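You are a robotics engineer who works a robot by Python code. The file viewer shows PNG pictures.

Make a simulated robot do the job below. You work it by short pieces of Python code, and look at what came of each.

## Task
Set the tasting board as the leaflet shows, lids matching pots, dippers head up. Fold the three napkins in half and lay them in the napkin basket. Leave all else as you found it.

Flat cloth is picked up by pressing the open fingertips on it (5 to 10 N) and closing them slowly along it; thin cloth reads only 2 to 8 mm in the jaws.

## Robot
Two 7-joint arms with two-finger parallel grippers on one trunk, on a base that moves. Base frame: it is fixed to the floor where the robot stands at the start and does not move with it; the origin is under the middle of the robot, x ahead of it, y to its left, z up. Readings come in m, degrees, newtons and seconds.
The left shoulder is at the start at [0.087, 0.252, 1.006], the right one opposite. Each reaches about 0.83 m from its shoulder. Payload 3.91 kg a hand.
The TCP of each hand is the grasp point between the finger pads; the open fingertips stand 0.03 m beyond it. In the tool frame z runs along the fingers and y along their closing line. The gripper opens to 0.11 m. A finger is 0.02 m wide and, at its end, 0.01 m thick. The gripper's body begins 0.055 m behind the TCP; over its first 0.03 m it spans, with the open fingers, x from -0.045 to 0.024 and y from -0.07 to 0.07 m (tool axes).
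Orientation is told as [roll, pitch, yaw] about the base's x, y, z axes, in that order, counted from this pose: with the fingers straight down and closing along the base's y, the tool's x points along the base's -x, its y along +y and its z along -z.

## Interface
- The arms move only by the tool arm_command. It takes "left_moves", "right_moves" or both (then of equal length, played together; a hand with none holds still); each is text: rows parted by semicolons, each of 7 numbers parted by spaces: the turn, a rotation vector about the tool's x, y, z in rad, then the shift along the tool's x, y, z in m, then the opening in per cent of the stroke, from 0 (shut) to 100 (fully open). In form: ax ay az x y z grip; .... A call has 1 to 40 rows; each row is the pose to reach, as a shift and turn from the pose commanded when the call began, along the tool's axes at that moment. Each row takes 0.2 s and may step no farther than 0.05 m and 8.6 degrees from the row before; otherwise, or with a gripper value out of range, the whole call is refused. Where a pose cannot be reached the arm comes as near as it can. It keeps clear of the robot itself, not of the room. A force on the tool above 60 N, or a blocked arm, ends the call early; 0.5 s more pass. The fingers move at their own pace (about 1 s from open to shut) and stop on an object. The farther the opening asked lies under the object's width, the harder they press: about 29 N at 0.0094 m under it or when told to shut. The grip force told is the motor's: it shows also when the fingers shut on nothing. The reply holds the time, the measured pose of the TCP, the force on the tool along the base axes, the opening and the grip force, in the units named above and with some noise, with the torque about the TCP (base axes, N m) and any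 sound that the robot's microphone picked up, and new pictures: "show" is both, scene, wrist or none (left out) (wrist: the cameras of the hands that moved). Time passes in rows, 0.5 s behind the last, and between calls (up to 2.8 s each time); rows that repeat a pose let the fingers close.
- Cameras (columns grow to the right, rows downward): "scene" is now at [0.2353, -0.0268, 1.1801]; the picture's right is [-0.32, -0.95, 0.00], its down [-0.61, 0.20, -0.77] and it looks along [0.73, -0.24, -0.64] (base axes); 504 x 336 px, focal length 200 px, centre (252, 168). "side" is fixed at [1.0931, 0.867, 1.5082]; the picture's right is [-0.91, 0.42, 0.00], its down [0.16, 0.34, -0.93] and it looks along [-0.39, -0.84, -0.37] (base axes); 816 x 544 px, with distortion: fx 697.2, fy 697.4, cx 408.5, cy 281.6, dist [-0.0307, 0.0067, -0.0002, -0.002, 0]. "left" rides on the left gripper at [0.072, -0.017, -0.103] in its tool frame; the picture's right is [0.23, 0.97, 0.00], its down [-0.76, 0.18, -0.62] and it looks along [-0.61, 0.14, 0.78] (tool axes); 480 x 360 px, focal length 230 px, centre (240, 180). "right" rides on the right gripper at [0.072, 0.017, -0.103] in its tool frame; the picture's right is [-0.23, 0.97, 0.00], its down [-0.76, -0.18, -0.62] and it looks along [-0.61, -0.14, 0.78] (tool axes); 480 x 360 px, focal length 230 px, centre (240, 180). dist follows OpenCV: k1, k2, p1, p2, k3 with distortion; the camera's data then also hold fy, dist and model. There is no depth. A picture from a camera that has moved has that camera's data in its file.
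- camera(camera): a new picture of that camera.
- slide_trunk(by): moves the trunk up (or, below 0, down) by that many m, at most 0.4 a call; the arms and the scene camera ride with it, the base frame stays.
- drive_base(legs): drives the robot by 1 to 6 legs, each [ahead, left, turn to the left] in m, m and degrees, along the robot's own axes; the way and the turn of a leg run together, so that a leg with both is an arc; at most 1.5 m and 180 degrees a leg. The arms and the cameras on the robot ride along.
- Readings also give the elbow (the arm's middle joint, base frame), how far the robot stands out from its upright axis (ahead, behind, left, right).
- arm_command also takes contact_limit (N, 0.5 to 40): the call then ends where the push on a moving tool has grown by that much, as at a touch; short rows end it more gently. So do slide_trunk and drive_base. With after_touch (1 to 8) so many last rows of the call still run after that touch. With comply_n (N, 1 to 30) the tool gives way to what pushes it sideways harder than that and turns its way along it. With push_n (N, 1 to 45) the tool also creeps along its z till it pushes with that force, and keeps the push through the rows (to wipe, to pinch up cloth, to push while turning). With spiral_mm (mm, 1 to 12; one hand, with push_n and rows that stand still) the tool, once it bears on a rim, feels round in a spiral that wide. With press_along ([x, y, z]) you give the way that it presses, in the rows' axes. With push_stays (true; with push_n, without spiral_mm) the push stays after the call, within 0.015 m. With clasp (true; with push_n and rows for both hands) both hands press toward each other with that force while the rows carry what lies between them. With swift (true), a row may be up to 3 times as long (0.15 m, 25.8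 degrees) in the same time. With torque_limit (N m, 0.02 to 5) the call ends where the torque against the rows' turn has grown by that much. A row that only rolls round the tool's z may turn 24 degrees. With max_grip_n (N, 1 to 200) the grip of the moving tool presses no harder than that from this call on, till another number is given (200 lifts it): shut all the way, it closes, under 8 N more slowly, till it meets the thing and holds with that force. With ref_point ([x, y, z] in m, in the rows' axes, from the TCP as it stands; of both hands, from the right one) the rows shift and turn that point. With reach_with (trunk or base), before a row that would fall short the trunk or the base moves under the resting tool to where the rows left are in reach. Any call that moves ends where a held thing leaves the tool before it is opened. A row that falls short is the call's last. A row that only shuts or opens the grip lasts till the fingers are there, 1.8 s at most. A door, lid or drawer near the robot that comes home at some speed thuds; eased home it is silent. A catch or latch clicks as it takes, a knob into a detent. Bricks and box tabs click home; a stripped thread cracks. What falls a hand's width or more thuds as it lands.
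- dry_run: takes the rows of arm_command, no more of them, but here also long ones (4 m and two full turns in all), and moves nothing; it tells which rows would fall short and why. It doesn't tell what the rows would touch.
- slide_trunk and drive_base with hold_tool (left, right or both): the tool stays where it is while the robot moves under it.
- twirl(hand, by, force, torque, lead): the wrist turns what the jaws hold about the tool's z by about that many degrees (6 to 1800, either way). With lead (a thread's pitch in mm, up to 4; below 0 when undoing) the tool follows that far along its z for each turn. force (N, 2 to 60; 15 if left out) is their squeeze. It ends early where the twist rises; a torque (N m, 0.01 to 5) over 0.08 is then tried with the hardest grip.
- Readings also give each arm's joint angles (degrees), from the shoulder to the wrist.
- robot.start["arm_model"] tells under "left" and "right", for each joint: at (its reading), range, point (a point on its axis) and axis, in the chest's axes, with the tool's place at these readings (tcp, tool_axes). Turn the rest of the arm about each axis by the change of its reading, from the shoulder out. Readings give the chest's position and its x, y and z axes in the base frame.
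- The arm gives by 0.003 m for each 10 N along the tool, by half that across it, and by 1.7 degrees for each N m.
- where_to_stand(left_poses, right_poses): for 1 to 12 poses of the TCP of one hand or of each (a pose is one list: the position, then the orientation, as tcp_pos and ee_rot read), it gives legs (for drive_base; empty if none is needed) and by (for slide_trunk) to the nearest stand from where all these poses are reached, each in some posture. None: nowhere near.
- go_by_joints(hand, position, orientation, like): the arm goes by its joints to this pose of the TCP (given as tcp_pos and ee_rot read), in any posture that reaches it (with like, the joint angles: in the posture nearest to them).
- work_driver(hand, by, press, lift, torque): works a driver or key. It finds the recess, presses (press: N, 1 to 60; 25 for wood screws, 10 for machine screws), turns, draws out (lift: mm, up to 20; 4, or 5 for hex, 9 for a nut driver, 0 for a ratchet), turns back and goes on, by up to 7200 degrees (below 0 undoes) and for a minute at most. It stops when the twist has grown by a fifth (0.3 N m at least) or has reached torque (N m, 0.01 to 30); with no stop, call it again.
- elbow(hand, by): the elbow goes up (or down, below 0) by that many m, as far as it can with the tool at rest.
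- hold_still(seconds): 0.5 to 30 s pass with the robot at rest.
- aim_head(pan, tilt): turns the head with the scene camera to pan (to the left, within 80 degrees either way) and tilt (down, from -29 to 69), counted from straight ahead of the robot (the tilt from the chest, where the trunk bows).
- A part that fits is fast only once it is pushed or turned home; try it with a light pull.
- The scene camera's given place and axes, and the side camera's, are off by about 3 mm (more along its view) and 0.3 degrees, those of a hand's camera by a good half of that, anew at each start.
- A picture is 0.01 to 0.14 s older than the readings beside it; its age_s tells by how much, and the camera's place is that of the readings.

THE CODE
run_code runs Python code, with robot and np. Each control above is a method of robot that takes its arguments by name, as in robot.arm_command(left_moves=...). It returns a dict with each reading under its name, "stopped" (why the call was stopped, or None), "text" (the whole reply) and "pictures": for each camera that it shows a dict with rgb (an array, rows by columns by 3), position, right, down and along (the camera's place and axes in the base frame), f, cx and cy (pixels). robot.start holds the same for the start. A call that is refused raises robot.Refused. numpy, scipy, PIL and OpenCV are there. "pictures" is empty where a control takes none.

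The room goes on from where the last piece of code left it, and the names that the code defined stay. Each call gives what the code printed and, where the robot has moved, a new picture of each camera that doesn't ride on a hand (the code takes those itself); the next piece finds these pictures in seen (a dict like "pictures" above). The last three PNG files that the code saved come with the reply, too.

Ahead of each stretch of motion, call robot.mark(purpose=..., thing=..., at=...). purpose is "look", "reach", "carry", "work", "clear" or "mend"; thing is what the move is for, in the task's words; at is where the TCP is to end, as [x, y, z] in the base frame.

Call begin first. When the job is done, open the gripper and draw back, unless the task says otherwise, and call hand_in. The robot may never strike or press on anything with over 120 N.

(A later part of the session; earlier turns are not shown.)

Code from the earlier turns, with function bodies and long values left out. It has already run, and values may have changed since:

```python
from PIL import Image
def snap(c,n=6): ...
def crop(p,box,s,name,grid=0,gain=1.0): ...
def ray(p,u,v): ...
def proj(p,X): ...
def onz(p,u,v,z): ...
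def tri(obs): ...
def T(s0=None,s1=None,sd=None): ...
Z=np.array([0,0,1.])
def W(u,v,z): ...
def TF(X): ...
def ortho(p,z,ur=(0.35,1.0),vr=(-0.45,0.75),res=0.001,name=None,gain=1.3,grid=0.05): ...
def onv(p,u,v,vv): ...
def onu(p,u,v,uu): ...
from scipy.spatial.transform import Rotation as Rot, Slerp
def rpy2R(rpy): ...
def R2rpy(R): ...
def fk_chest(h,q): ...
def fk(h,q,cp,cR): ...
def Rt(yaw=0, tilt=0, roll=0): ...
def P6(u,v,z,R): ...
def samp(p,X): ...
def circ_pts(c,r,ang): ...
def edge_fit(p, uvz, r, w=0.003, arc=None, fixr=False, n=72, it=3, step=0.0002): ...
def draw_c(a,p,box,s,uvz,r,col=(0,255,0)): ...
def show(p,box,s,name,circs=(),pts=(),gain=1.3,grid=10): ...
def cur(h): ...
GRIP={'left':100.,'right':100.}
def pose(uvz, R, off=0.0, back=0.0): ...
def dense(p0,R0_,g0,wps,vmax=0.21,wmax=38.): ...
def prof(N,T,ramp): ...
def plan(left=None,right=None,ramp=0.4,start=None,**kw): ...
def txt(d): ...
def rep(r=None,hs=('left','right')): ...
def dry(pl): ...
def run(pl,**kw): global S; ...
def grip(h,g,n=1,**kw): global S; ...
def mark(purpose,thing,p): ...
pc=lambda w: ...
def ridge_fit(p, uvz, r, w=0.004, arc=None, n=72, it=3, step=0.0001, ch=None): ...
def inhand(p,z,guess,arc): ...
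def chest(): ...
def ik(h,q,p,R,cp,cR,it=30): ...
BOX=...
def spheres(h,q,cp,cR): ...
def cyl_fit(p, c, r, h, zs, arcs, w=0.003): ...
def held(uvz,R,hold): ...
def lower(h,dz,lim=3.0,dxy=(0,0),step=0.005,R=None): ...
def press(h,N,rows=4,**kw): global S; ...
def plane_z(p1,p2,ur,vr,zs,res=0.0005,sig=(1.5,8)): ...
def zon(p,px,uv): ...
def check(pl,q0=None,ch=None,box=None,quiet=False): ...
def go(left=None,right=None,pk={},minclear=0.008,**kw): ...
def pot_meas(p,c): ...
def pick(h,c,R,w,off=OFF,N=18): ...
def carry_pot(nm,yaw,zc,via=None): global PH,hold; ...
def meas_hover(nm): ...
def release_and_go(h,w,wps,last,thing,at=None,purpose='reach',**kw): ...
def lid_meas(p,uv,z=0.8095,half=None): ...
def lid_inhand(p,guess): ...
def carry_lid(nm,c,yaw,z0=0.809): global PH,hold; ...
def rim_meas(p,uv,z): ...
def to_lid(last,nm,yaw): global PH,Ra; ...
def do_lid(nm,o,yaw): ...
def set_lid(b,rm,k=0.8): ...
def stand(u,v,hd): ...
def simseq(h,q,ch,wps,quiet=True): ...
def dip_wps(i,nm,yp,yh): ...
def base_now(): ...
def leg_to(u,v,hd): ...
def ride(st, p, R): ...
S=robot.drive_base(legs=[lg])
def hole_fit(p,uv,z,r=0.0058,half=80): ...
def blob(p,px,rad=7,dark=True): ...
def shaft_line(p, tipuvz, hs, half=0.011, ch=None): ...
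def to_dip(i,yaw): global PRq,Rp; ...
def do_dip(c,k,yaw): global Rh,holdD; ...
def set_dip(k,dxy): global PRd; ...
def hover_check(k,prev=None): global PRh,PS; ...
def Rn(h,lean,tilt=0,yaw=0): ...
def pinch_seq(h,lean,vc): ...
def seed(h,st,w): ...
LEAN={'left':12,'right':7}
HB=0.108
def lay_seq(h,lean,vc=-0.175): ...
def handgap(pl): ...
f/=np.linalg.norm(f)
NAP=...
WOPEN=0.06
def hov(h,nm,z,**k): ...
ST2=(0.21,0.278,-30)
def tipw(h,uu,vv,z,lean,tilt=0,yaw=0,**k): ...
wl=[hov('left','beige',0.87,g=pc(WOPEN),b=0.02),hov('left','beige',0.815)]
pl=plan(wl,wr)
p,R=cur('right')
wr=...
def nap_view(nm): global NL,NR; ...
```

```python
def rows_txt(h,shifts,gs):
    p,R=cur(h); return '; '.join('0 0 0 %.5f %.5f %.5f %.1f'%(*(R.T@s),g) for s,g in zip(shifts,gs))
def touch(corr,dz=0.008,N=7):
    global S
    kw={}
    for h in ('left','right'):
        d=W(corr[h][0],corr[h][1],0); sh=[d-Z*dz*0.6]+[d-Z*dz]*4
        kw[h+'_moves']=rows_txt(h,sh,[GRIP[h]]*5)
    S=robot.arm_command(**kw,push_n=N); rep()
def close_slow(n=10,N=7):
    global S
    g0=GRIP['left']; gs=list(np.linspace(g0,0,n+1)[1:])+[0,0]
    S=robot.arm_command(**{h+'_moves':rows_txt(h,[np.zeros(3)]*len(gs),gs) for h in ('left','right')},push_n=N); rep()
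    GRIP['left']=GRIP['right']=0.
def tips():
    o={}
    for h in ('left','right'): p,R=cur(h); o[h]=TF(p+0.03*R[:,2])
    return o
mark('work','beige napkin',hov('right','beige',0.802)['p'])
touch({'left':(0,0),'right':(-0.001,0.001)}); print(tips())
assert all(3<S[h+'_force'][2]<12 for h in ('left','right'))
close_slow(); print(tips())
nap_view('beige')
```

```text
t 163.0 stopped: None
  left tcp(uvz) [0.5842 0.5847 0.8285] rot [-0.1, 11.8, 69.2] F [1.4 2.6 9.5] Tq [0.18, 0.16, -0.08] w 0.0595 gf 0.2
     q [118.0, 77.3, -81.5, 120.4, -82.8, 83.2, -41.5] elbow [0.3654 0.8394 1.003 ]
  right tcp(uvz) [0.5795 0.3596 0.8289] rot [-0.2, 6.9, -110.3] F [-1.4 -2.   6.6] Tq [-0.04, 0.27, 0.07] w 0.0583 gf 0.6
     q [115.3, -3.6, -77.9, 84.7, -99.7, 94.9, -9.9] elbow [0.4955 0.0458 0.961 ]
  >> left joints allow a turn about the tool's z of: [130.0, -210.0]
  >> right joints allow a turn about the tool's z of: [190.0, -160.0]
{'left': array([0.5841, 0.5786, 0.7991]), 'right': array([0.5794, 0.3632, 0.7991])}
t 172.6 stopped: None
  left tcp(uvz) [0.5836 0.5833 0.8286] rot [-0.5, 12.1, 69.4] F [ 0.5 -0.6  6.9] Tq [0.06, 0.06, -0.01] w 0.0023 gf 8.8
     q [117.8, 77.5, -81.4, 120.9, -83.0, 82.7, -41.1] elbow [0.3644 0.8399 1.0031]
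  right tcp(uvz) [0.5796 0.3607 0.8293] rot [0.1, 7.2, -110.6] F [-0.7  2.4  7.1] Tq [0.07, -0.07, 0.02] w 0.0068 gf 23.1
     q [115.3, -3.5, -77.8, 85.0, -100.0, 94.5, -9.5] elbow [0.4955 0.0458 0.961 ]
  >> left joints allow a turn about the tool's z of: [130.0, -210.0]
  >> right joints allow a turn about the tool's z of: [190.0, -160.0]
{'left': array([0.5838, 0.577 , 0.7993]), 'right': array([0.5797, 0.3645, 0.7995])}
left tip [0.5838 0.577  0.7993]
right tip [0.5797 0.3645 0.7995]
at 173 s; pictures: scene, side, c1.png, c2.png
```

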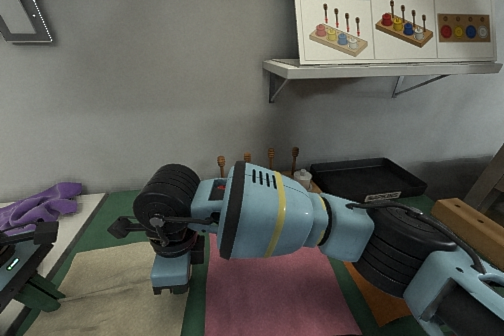

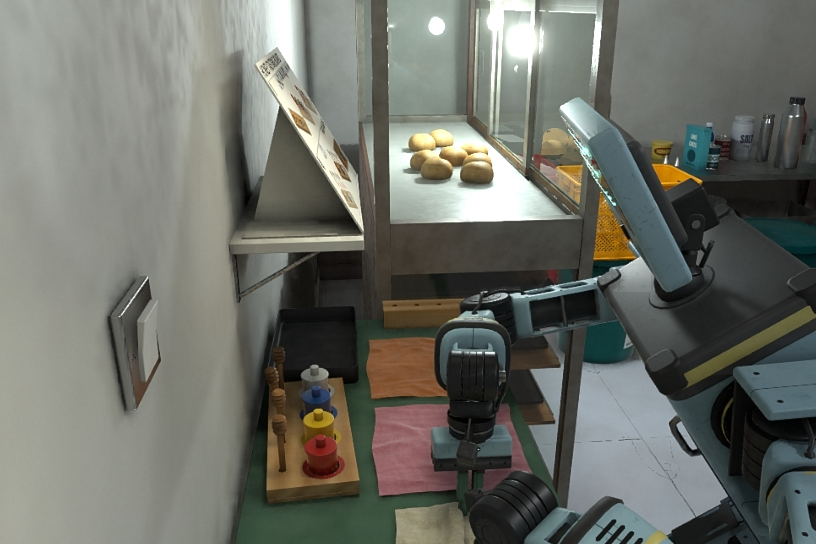

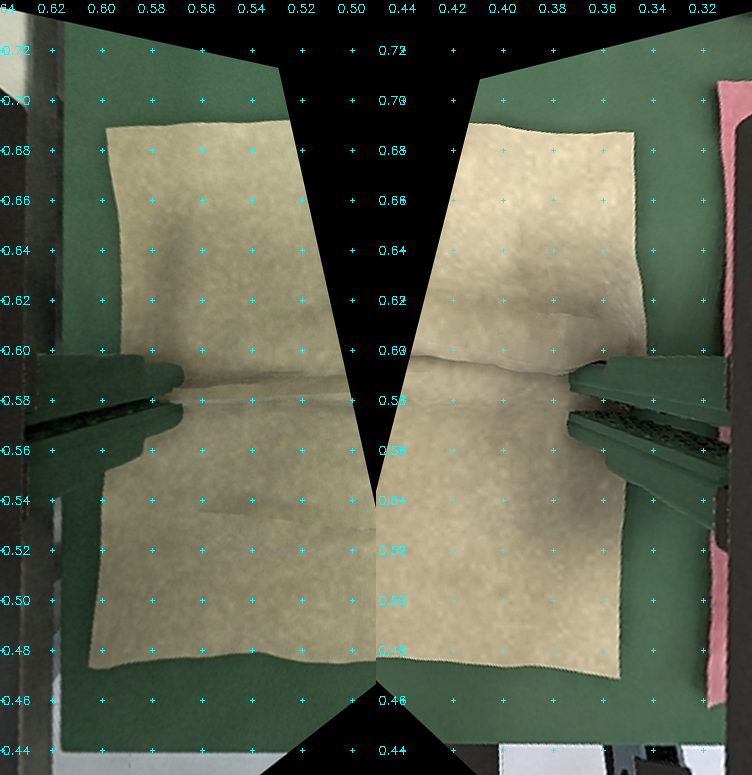

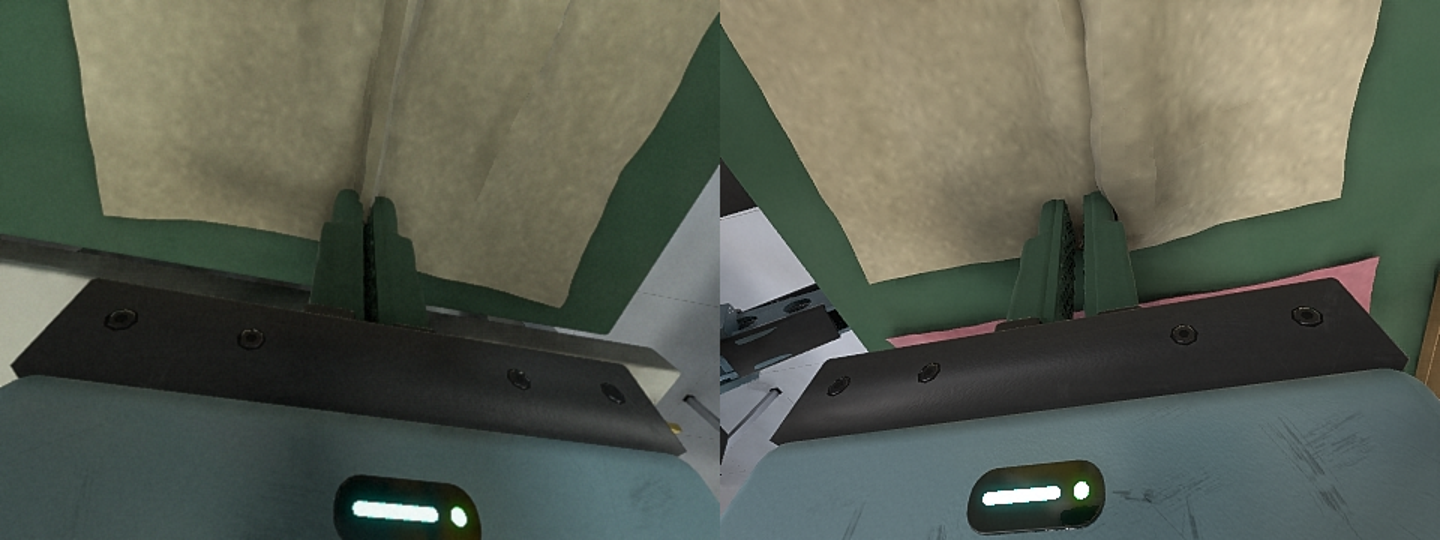

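```python
def grab_frame():
    # remember both tips and hand angles about the fold line's middle
    global GF
    t=tips(); c=(t['left']+t['right'])/2; d=t['left']-t['right']; half=np.linalg.norm(d[:2])/2; yaw=np.degrees(np.arctan2(-d[0],d[1]))
    GF=dict(c=c,half=half,yaw=yaw); print(GF)
def both(uu,vv,z,tilt=0,yaw=0,half=None,st=None,**k):
    half=GF['half'] if half is None else half; o=[]
    for h,s in (('left',1),('right',-1)):
        a=np.radians(yaw); w=tipw(h,uu-s*half*np.sin(a),vv+s*half*np.cos(a),z,LEAN[h],tilt,yaw,**k)
        if st is not None: w['p'],w['R']=ride(st,w['p'],w['R'])
        o.append(w)
    return o
def plan2(seq,vmax=0.16,wmax=34.,ramp=0.5):
    # one clock for both hands, so that their spacing holds
    D={}
    for i,h in enumerate(('left','right')):
        p0,R=cur(h); wps=[dict(s[i]) for s in seq]; D[h]=[p0,R,wps]
    n=len(seq); ev={}
    for h,(p0,R,wps) in D.items():
        P=np.array([p0]+[w['p'] for w in wps]); Rs=Rot.from_matrix(np.array([R]+[w['R'] for w in wps])); G=[GRIP[h]]
        for w in wps: G.append(w.get('g',G[-1]))
        T_=P+0.03*Rs.as_matrix()[:,:,2]; ev[h]=(T_,Slerp(np.arange(n+1),Rs),np.array(G))
    C=(ev['left'][0]+ev['right'][0])/2; L=np.maximum(np.linalg.norm(np.diff(C,axis=0),axis=1),1e-6)
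    def at(h,s):
        T_,sl,G=ev[h]; i=min(int(s),n-1); f=s-i; return T_[i]*(1-f)+T_[i+1]*f,sl(min(s,n)),G[i]*(1-f)+G[i+1]*f
    out={h:[] for h in D}; vs=[]; fa=0
    for i in range(n):
        b=seq[i][0].get('b',0.03) if i<n-1 else 0; fb=min(0.5,b/L[i]); v=seq[i][0].get('v',vmax)
        for s in np.linspace(i+fa,i+1-fb,25):
            vs.append(v)
            for h in D: out[h].append(at(h,s))
        if i<n-1:
            fa=min(0.5,b/L[i+1]); v2=seq[i+1][0].get('v',vmax)
            if b>0:
                for t in np.linspace(0,1,18)[1:-1]:
                    vs.append(v*(1-t)+v2*t); k=((1-t)**2,2*t*(1-t),t*t)
                    for h in D:
                        a,c,e=at(h,i+1-fb),at(h,i+1),at(h,i+1+fa); ra=(c[1].inv()*a[1]).as_rotvec(); re=(c[1].inv()*e[1]).as_rotvec()
                        out[h].append((k[0]*a[0]+k[1]*c[0]+k[2]*e[0],c[1]*Rot.from_rotvec(k[0]*ra+k[2]*re),k[0]*a[2]+k[1]*c[2]+k[2]*e[2]))
    t=[0]
    for j in range(1,len(vs)):
        t.append(t[-1]+max([1e-7]+[max(np.linalg.norm(out[h][j][0]-out[h][j-1][0])/vs[j],np.degrees((out[h][j-1][1].inv()*out[h][j][1]).magnitude())/wmax,abs(out[h][j][2]-out[h][j-1][2])/120.) for h in D]))
    t=np.array(t); N=max(2,int(np.ceil((t[-1]+min(ramp,t[-1]))/0.2))); ts=np.clip(prof(N,t[-1],ramp)*t[-1],0,t[-1]); res={}
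    for h in D:
        T_=np.array([o[0] for o in out[h]]); Rm=Slerp(t,Rot.concatenate([o[1] for o in out[h]]))(ts).as_matrix()
        Tp=np.stack([np.interp(ts,t,T_[:,k]) for k in range(3)],1)
        res[h]=dict(P=Tp-0.03*Rm[:,:,2],R=Rm,G=np.interp(ts,t,[o[2] for o in out[h]]),p0=D[h][0],R0=D[h][1])
    sp=np.linalg.norm((res['left']['P']+0.03*res['left']['R'][:,:,2])-(res['right']['P']+0.03*res['right']['R'][:,:,2]),axis=1); print('  spacing',sp.min().round(4),sp.max().round(4),'rows',N)
    return res
def go2(seq,minclear=0.008,pk={},test=False,**kw):
    pl=plan2(seq,**pk); t=dry(pl); c=check(pl)
    if test: print(t); return pl
    if 'every row is in reach' not in t: raise Exception(t)
    if c['worst']<minclear: raise Exception('too close')
    return run(pl,**kw)
grab_frame(); c=GF['c']
mark('work','beige napkin',both(c[0],c[1],0.94)[1]['p'])
go2([both(c[0],c[1],0.88,0,GF['yaw'],v=0.09),both(c[0],c[1],0.94,8,GF['yaw'],v=0.09)])
print(tips())
def hand_views(name='c2.png'):
    global NL,NR
    NL=snap('left',2);NR=snap('right',2); Image.fromarray(np.hstack([NL['rgb'],NR['rgb']])).resize((1440,540)).save(name)
hand_views(); PS=snap('side',3); crop(PS,(380,330,600,544),4,'c1.png',gain=1.4,grid=20)
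```

```text
{'c': array([0.5818, 0.4707, 0.7994]), 'half': np.float64(0.1062828097215882), 'yaw': np.float64(-1.0933971992277625)}
  spacing 0.2126 0.2126 rows 11
  chk left rows 11 ikerr 0.0000 q [132.  76. -71. 121. -74.  97. -37.] elbow [0.367 0.837 1.035] {}
  chk right rows 11 ikerr 0.0000 q [129.  -5. -69.  86. -95. 103.  -6.] elbow [0.496 0.055 1.046] {}
t 175.2 stopped: None
  left tcp(uvz) [0.5813 0.5834 0.9655] rot [-7.5, 11.6, 67.5] F [ 0.2 -0.2  0.2] Tq [0.0, 0.04, -0.02] w 0.0022 gf 7.9
     q [131.6, 75.8, -70.4, 120.3, -73.6, 97.5, -37.2] elbow [0.3698 0.8367 1.0309]
  right tcp(uvz) [0.5767 0.3615 0.9656] rot [7.9, 6.5, -109.8] F [-0.   0.7 -0.3] Tq [-0.01, 0.0, 0.0] w 0.0019 gf 9.0
     q [132.0, -4.7, -72.3, 85.4, -91.8, 100.2, -6.1] elbow [0.4956 0.0511 1.057 ]
  >> left joints allow a turn about the tool's z of: [130.0, -210.0]
  >> right joints allow a turn about the tool's z of: [180.0, -160.0]
{'left': array([0.5849, 0.5772, 0.9364]), 'right': array([0.5808, 0.3648, 0.9361])}
at 176 s; pictures: scene, side, c2.png, c1.png
```

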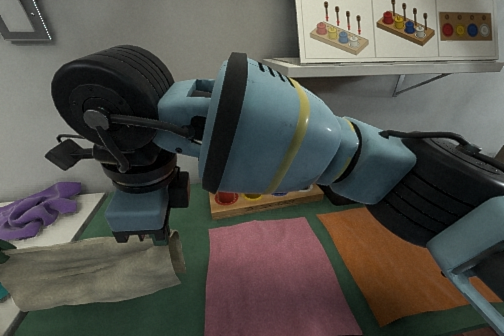

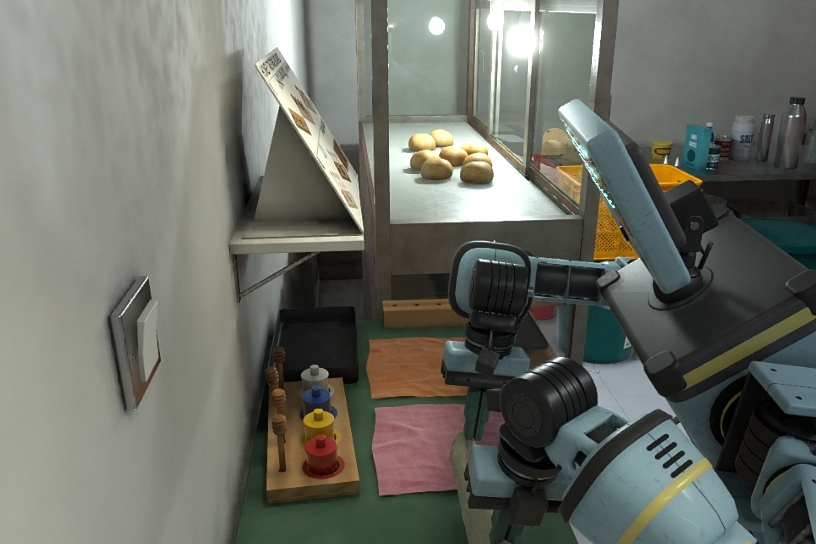

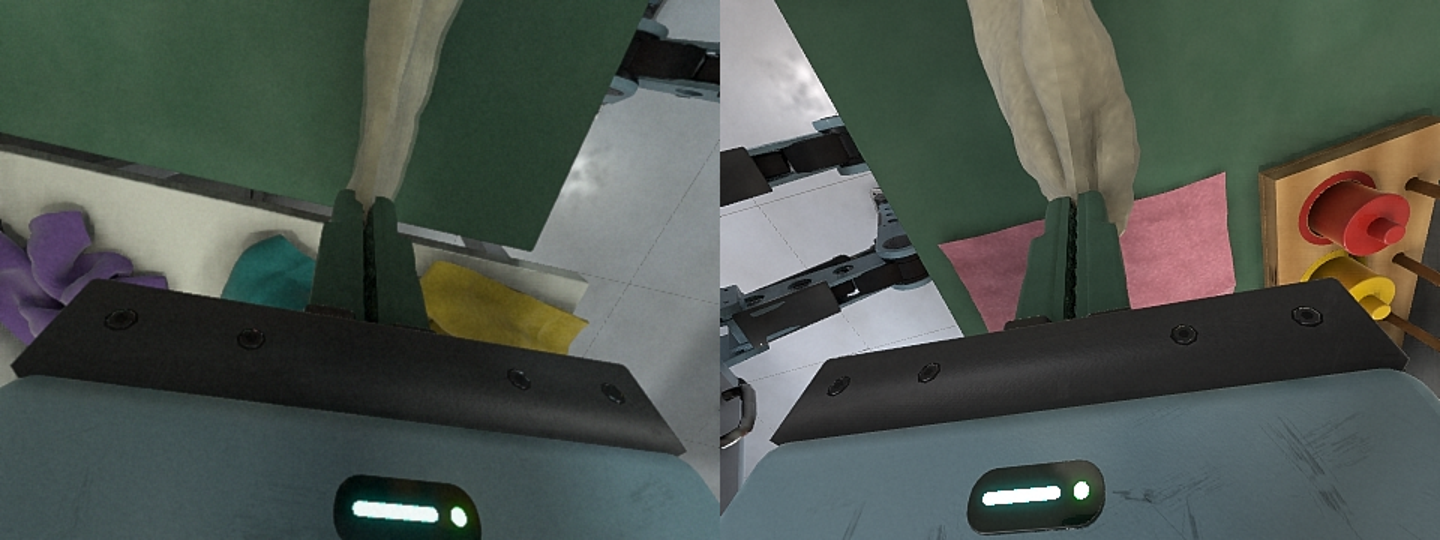

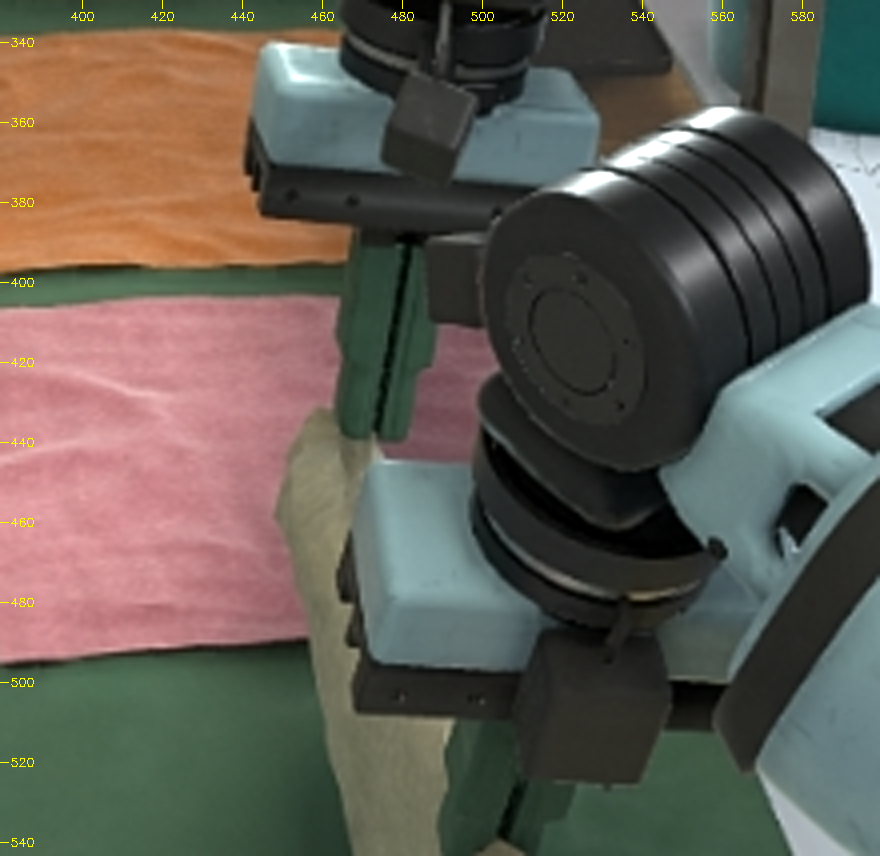

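```python
PC=snap('scene',3); crop(PC,(0,200,230,336),5,'c3.png',gain=1.3,grid=20)
mark('carry','beige napkin',both(0.776,-0.175,0.818,22)[1]['p'])
GF['half']-=0.0005
pl=go2([both(0.63,-0.13,0.975,30,0,st=ST2)],test=True)
print([TF(pl[h]['P'][-1]) for h in pl])
q0=check(pl,quiet=True)
def lay(z_end=0.818,uB=0.885,zB=0.928,vc=-0.175):
    return [both(0.745,vc,0.968,48,b=0.05),both(uB,vc,zB+0.004,58,b=0,v=0.12)],[both(uB-0.045,vc,zB-0.03,47,v=0.07,b=0.04),both(0.776,vc,z_end,22,v=0.07)]
a,b=lay()
for i,h in enumerate(('left','right')):
    q,lo,hi,e,best=simseq(h,q0[h],stand(*ST2),[s[i] for s in a+b]); print(h,lo,hi,e,best)
```

```text
spacing 0.2073 0.2121 rows 15
  chk left rows 15 ikerr 0.0001 q [ 145.    3.  -84.   96. -101.  100.   28.] elbow [0.535 0.487 1.125] {}
  chk right rows 15 ikerr 0.0001 q [123.  48. -59.  93. -91.  89. -77.] elbow [ 0.379 -0.221  1.014] {'shelf': (0.01, 'body', 14)}
every row is in reach
[array([0.6003, 0.1824, 1.0004]), array([ 0.687 , -0.0214,  1.0008])]
left [ 129.    2. -104.   70. -132.   77.    7.] [ 145.    5.  -89.   91. -109.   98.   22.] 0.0 {'shelf': (0.008, 'fore'), 'brk': (0.024, 'fore'), 'pots': (0.028, 'body')}
right [ 118.   14.  -66.   32.  -99.   51. -117.] [120.  44. -54.  86. -95.  79. -83.] 0.0 {'cab': (0.028, 'fore'), 'shelf': (0.033, 'body'), 'brk': (0.025, 'body'), 'rack': (0.025, 'body')}
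at 176 s; pictures: scene, side, c3.png
```

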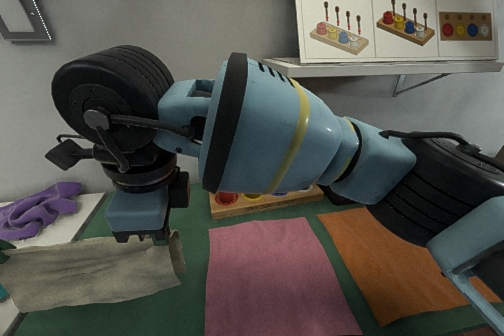

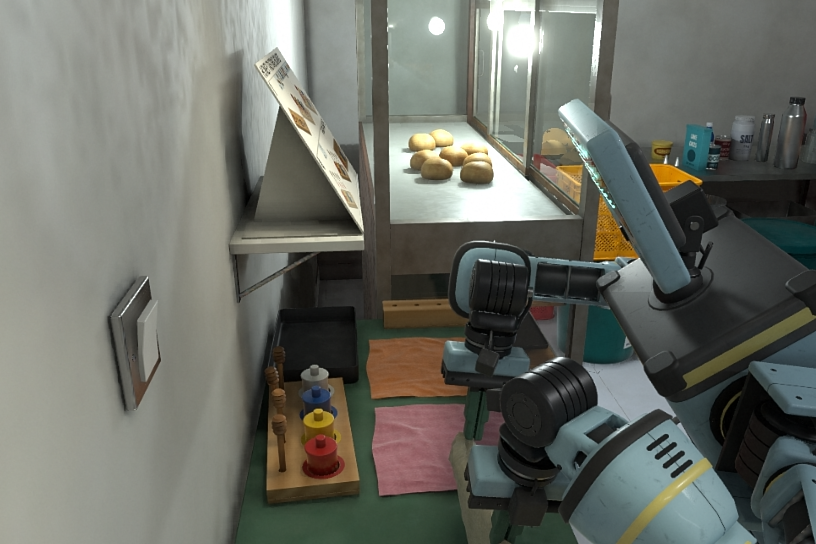

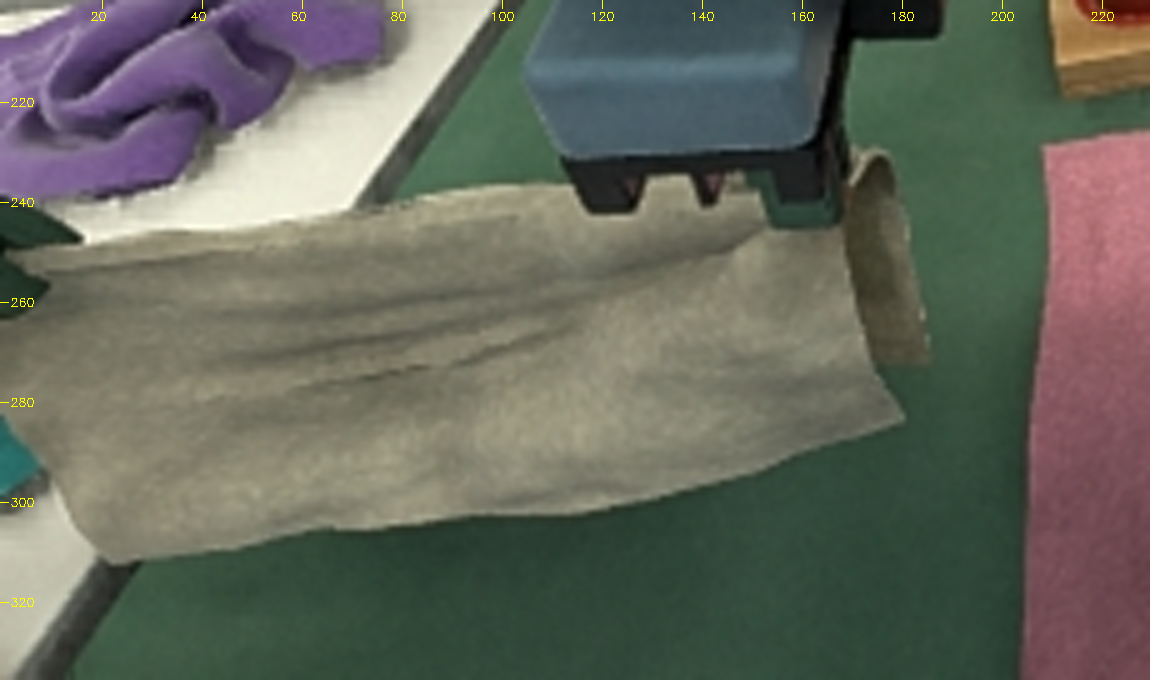

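```python
def lay_fwd(z_end=0.820,uE=0.885,vc=-0.175):
    return [both(0.715,vc,0.925,36,b=0.04,v=0.11),both(0.80,vc,0.872,40,b=0.05,v=0.08),both(uE-0.012,vc,z_end+0.022,40,b=0.012,v=0.07),both(uE,vc,z_end,39,v=0.05,b=0)]
res=[]
for uu in (0.23,0.25,0.27):
  for vv in (0.26,0.28,0.30):
    for hd in (-24,-28,-32):
        st=(uu,vv,hd); row=[st]; sc=1
        for i,h in enumerate(('left','right')):
            sq=[both(0.584,-0.094,0.87,b=0)[i],both(0.584,-0.094,0.80,b=0)[i],both(0.584,-0.094,0.94,8)[i]]+[s[i] for s in lay_fwd()]+[both(0.83,-0.175,0.885,39)[i]]
            q=seed(h,st,sq[0]); q,lo,hi,e,best=simseq(h,q,stand(*st),sq)
            best={k:v for k,v in best.items() if k not in('basket','wall','table')}
            m=min([v[0] for v in best.values()]+[0.035]); row+=[h,'J2',lo[1],'J4',lo[3],e,best]
            sc=min(sc,m,(lo[1]+11)/400,(lo[3]-15)/600,0.035-e*10)
        res.append((sc,row))
res.sort(key=lambda x:-x[0])
for sc,row in res[:6]: print(round(sc,3),*row)
```

```text
0.006 (0.23, 0.26, -28) left J2 1.0 J4 67.0 0.0 {'shelf': (0.014, 'fore'), 'pots': (0.006, 'body'), 'dippers': (0.017, 'body'), 'brk': (0.025, 'fore')} right J2 13.0 J4 29.0 0.0001 {'cab': (0.01, 'elbow')}
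0.006 (0.23, 0.28, -24) left J2 -8.0 J4 52.0 0.0001 {'shelf': (0.028, 'fore'), 'pots': (0.006, 'body'), 'dippers': (0.017, 'body'), 'brk': (0.033, 'fore')} right J2 22.0 J4 36.0 0.0 {'cab': (0.018, 'fore')}
0.006 (0.25, 0.28, -24) left J2 -8.0 J4 57.0 0.0 {'shelf': (0.019, 'fore'), 'pots': (0.006, 'body'), 'dippers': (0.017, 'body'), 'brk': (0.027, 'fore')} right J2 29.0 J4 47.0 0.0001 {'cab': (0.015, 'fore')}
0.006 (0.25, 0.28, -28) left J2 -3.0 J4 65.0 0.0 {'shelf': (0.011, 'fore'), 'pots': (0.006, 'body'), 'dippers': (0.017, 'body'), 'brk': (0.022, 'fore')} right J2 19.0 J4 36.0 0.0 {'cab': (0.019, 'fore')}
0.006 (0.25, 0.3, -28) left J2 -6.0 J4 58.0 0.0 {'shelf': (0.017, 'fore'), 'pots': (0.006, 'body'), 'dippers': (0.017, 'body'), 'brk': (0.026, 'fore')} right J2 15.0 J4 25.0 0.0001 {'cab': (0.027, 'fore')}
0.006 (0.27, 0.3, -28) left J2 -8.0 J4 62.0 0.0 {'shelf': (0.008, 'fore'), 'pots': (0.006, 'body'), 'dippers': (0.017, 'body'), 'brk': (0.02, 'fore')} right J2 23.0 J4 40.0 0.0001 {'cab': (0.025, 'fore')}
at 176 s; pictures: none, as the robot has not moved
```

```python
ST2=(0.243,0.283,-27)
go2([both(0.62,-0.135,0.955,26,0,st=ST2)],pk=dict(vmax=0.15))
lg=leg_to(*ST2); print(lg)
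S=robot.drive_base(legs=[lg]); rep(); print(base_now(),tips())
hand_views()
```

```text
spacing 0.2084 0.2122 rows 18
  chk left rows 18 ikerr 0.0001 q [145.  -4. -84.  94. -99.  98.  31.] elbow [0.527 0.444 1.122] {}
  chk right rows 18 ikerr 0.0001 q [119.  59. -57. 101. -87.  91. -76.] elbow [ 0.327 -0.257  1.006] {}
t 180.5 stopped: None
  left tcp(uvz) [0.5579 0.1341 0.9829] rot [-26.7, 11.3, 85.1] F [ 0.6 -0.4  0. ] Tq [0.03, 0.07, -0.03] w 0.0022 gf 8.1
     q [145.0, -4.0, -84.2, 94.1, -98.6, 97.2, 31.4] elbow [0.5261 0.4466 1.1251]
  right tcp(uvz) [ 0.6338 -0.0743  0.9814] rot [26.1, 6.4, -86.5] F [-0.2  0.6 -0.4] Tq [0.01, -0.02, -0.01] w 0.0019 gf 8.6
     q [118.0, 58.4, -55.4, 101.4, -87.8, 91.8, -76.2] elbow [ 0.3278 -0.2565  1.0031]
  >> left joints allow a turn about the tool's z of: [200.0, -140.0]
  >> right joints allow a turn about the tool's z of: [240.0, -90.0]
[0.13027587591187284, 0.026420831329253488, -20.1]
t 182.4 stopped: None
  left tcp(uvz) [ 0.6059 -0.0251  0.9829] rot [-26.7, 11.3, 64.7] F [ 0.3 -0.8  0.3] Tq [0.06, 0.07, -0.02] w 0.0022 gf 7.9
     q [145.0, -4.0, -84.2, 94.1, -98.6, 97.1, 31.4] elbow [0.6848 0.2791 1.1252]
  right tcp(uvz) [ 0.6047 -0.2472  0.9804] rot [26.1, 6.4, -106.9] F [-0.   0.4 -0.3] Tq [0.03, -0.03, 0.03] w 0.0019 gf 8.9
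     q [118.0, 58.4, -55.4, 101.3, -87.9, 91.8, -76.2] elbow [ 0.2534 -0.3109  1.002 ]
[  0.2442   0.2833 -27.2   ] {'left': array([ 0.6188, -0.0317,  0.9566]), 'right': array([ 0.6178, -0.2436,  0.9536])}
at 183 s; pictures: scene, side, c2.png
```

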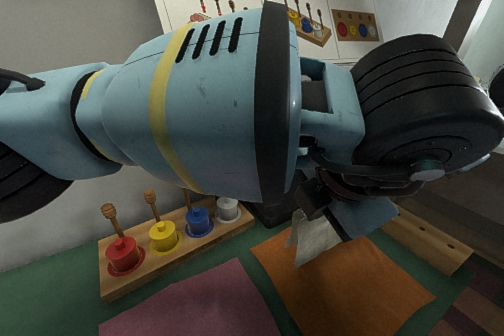

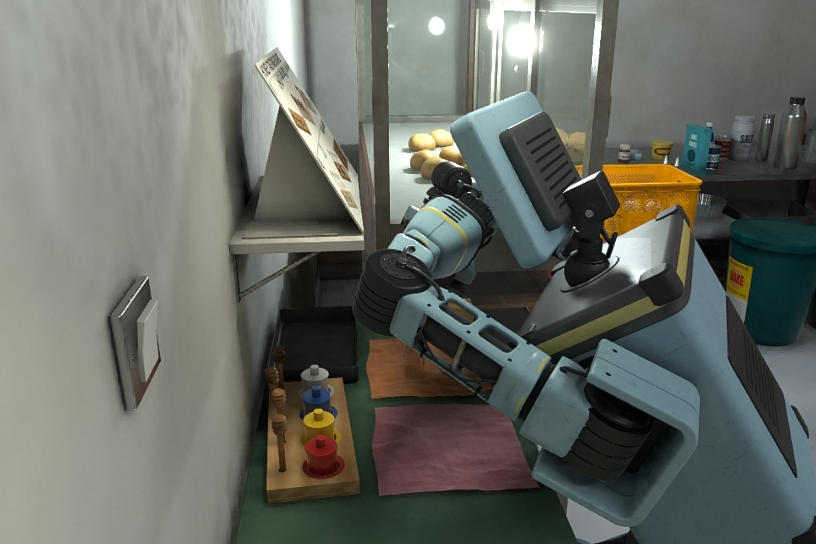

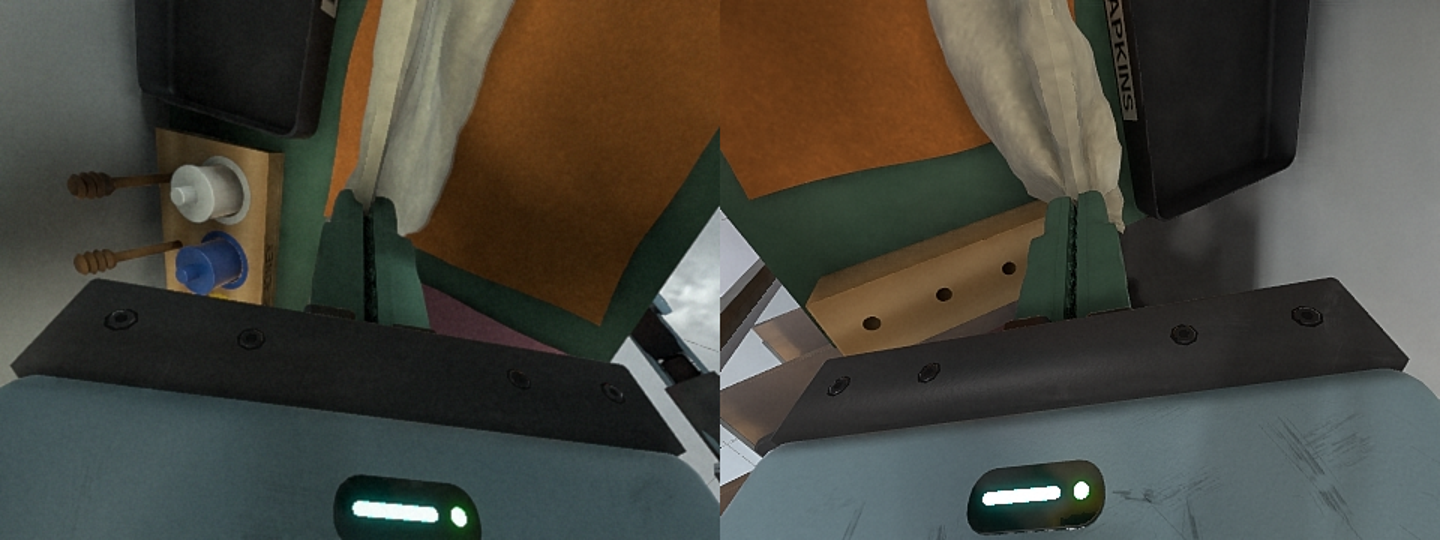

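```python
a=ortho(NL,0.840,(0.70,0.94),(-0.15,0.05),0.0004,gain=3,grid=0.02); b=ortho(NR,0.840,(0.70,0.94),(-0.36,-0.16),0.0004,gain=3,grid=0.02)
Image.fromarray(np.hstack([a,b[:a.shape[0]]])).save('c1.png')
pl=go2(lay_fwd(vc=-0.179),test=True)
```

```text
spacing 0.2116 0.2119 rows 22
  chk left rows 22 ikerr 0.0001 q [ 130.   -3. -103.   59. -119.   69.    4.] elbow [0.707 0.275 1.03 ] {'shelf': (0.012, 'fore', 6), 'brk': (0.04, 'fore', 14), 'pots': (0.01, 'body', 21), 'basket': (-0.006, 'body', 21), 'dippers': (0.02, 'body', 20), 'wall': (0.029, 'body', 21), 'table': (0.037, 'body', 21)}
  chk right rows 22 ikerr 0.0000 q [ 117.   15.  -59.   26.  -98.   61. -117.] elbow [ 0.467 -0.184  0.978] {'cab': (0.019, 'fore', 6), 'basket': (-0.003, 'body', 21), 'wall': (0.031, 'body', 21), 'table': (0.04, 'body', 21)}
every row is in reach
at 183 s; pictures: scene, side, c1.png
```

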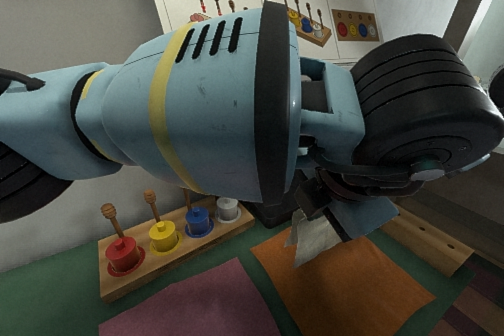

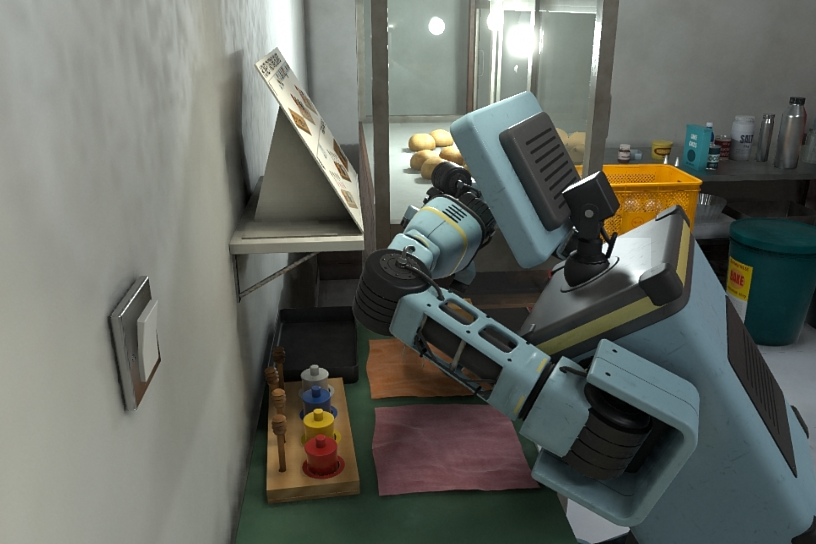

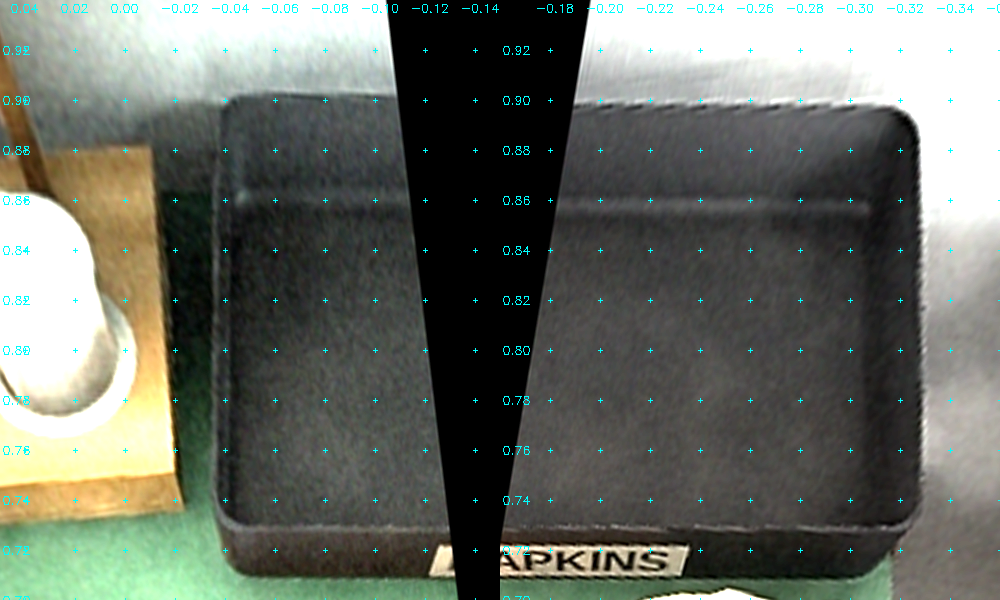

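```python
del BOX['basket']
BOX['rimN']=((0.731,0.737),(-0.333,-0.034),(0.80,0.838)); BOX['rimL']=((0.731,0.91),(-0.039,-0.033),(0.80,0.838)); BOX['rimR']=((0.731,0.91),(-0.333,-0.327),(0.80,0.838)); BOX['rimF']=((0.904,0.91),(-0.333,-0.034),(0.80,0.838))
S=robot.elbow(hand='left',by=-0.06); rep(S,('left',))
def both2(uu,vv,z,tl,tr,**k): return [both(uu,vv,z,tl,**k)[0],both(uu,vv,z,tr,**k)[1]]
def lay_fwd(z_end=0.830,uE=0.876,vc=-0.186):
    return [both(0.712,vc,0.925,40,b=0.04,v=0.11),both2(0.79,vc,0.872,39,41,b=0.05,v=0.08),both2(uE-0.014,vc,z_end+0.016,35,39,b=0.012,v=0.07),both2(uE,vc,z_end,33,38,v=0.05,b=0)]
pl=go2(lay_fwd(),test=True)
```

```text
t 183.9 stopped: None
  left tcp(uvz) [ 0.6056 -0.0252  0.9833] rot [-26.5, 11.4, 64.7] F [ 0.3 -0.8  0.3] Tq [0.04, 0.05, -0.02] w 0.0022 gf 7.7
     q [132.8, -6.5, -72.7, 94.1, -110.8, 110.0, 28.0] elbow [0.6916 0.2603 1.0619]
  spacing 0.2116 0.212 rows 21
  chk left rows 21 ikerr 0.0001 q [ 124.   -4.  -87.   54. -125.   77.   -5.] elbow [0.703 0.269 1.004] {'shelf': (0.034, 'fore', 2), 'rimN': (0.037, 'body', 18), 'rimL': (0.022, 'body', 20), 'dippers': (0.03, 'body', 20), 'pots': (0.022, 'body', 20), 'brk': (0.049, 'fore', 16), 'wall': (0.026, 'body', 20)}
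  chk right rows 21 ikerr 0.0001 q [ 117.   17.  -59.   28.  -98.   64. -116.] elbow [ 0.461 -0.192  0.982] {'cab': (0.013, 'fore', 6), 'rack': (0.046, 'body', 12), 'rimN': (0.028, 'body', 20), 'rimR': (0.016, 'body', 20), 'wall': (0.038, 'body', 20)}
every row is in reach
at 184 s; pictures: scene, side
```

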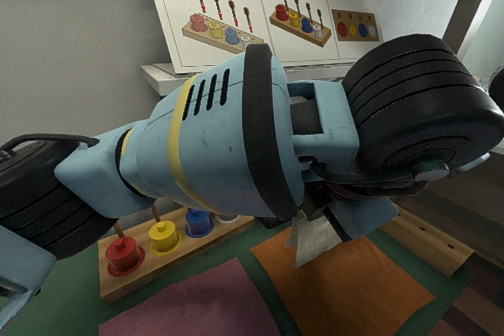

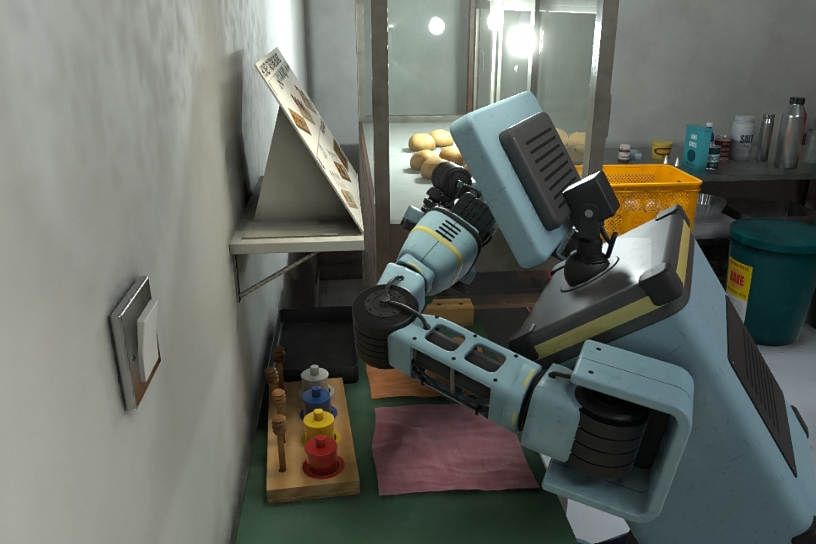

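```python
def lay_fwd(z_end=0.830,uE=0.876,vc=-0.186):
    return [both(0.712,vc+0.013,0.925,40,b=0.04,v=0.11),both2(0.79,vc+0.005,0.872,39,41,b=0.05,v=0.08),both2(uE-0.014,vc,z_end+0.016,35,39,b=0.012,v=0.07),both2(uE,vc,z_end,33,38,v=0.05,b=0)]
go2(lay_fwd()); print(tips())
hand_views(); PS=snap('side',4); crop(PS,(255,270,420,410),7,'c1.png',gain=1.8,grid=20)
PC=snap('scene',3); crop(PC,(200,130,420,280),5,'c3.png',gain=1.6,grid=20)
```

```text
spacing 0.2116 0.212 rows 21
  chk left rows 21 ikerr 0.0000 q [ 124.   -4.  -87.   54. -125.   77.   -5.] elbow [0.703 0.269 1.003] {'shelf': (0.034, 'fore', 2), 'pots': (0.022, 'body', 20), 'rimN': (0.037, 'body', 18), 'rimL': (0.022, 'body', 20), 'dippers': (0.03, 'body', 20), 'brk': (0.049, 'fore', 16), 'wall': (0.026, 'body', 20)}
  chk right rows 21 ikerr 0.0000 q [ 117.   17.  -59.   28.  -98.   64. -116.] elbow [ 0.461 -0.192  0.982] {'cab': (0.02, 'fore', 7), 'rack': (0.046, 'body', 12), 'rimN': (0.028, 'body', 20), 'rimR': (0.016, 'body', 20), 'wall': (0.038, 'body', 20)}
t 188.8 stopped: None
  left tcp(uvz) [ 0.8606 -0.0735  0.8551] rot [-33.7, 9.9, 63.7] F [ 0.3 -0.1  0.6] Tq [0.05, 0.08, -0.03] w 0.0022 gf 8.1
     q [127.8, -4.1, -95.1, 53.9, -117.3, 73.2, -2.8] elbow [0.7026 0.2686 1.0229]
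  right tcp(uvz) [ 0.8576 -0.2946  0.8538] rot [38.4, 5.7, -105.2] F [-0.3  0.4 -0.7] Tq [-0.03, -0.08, -0.01] w 0.0019 gf 9.5
     q [117.2, 16.7, -58.3, 28.7, -98.6, 63.7, -115.5] elbow [ 0.4602 -0.1933  0.981 ]
  >> left joints allow a turn about the tool's z of: [170.0, -190.0]
  >> right joints allow a turn about the tool's z of: [290.0, -50.0]
{'left': array([ 0.8767, -0.0797,  0.8305]), 'right': array([ 0.876 , -0.2908,  0.8304])}
at 189 s; pictures: scene, side, c2.png, c1.png, c3.png
```

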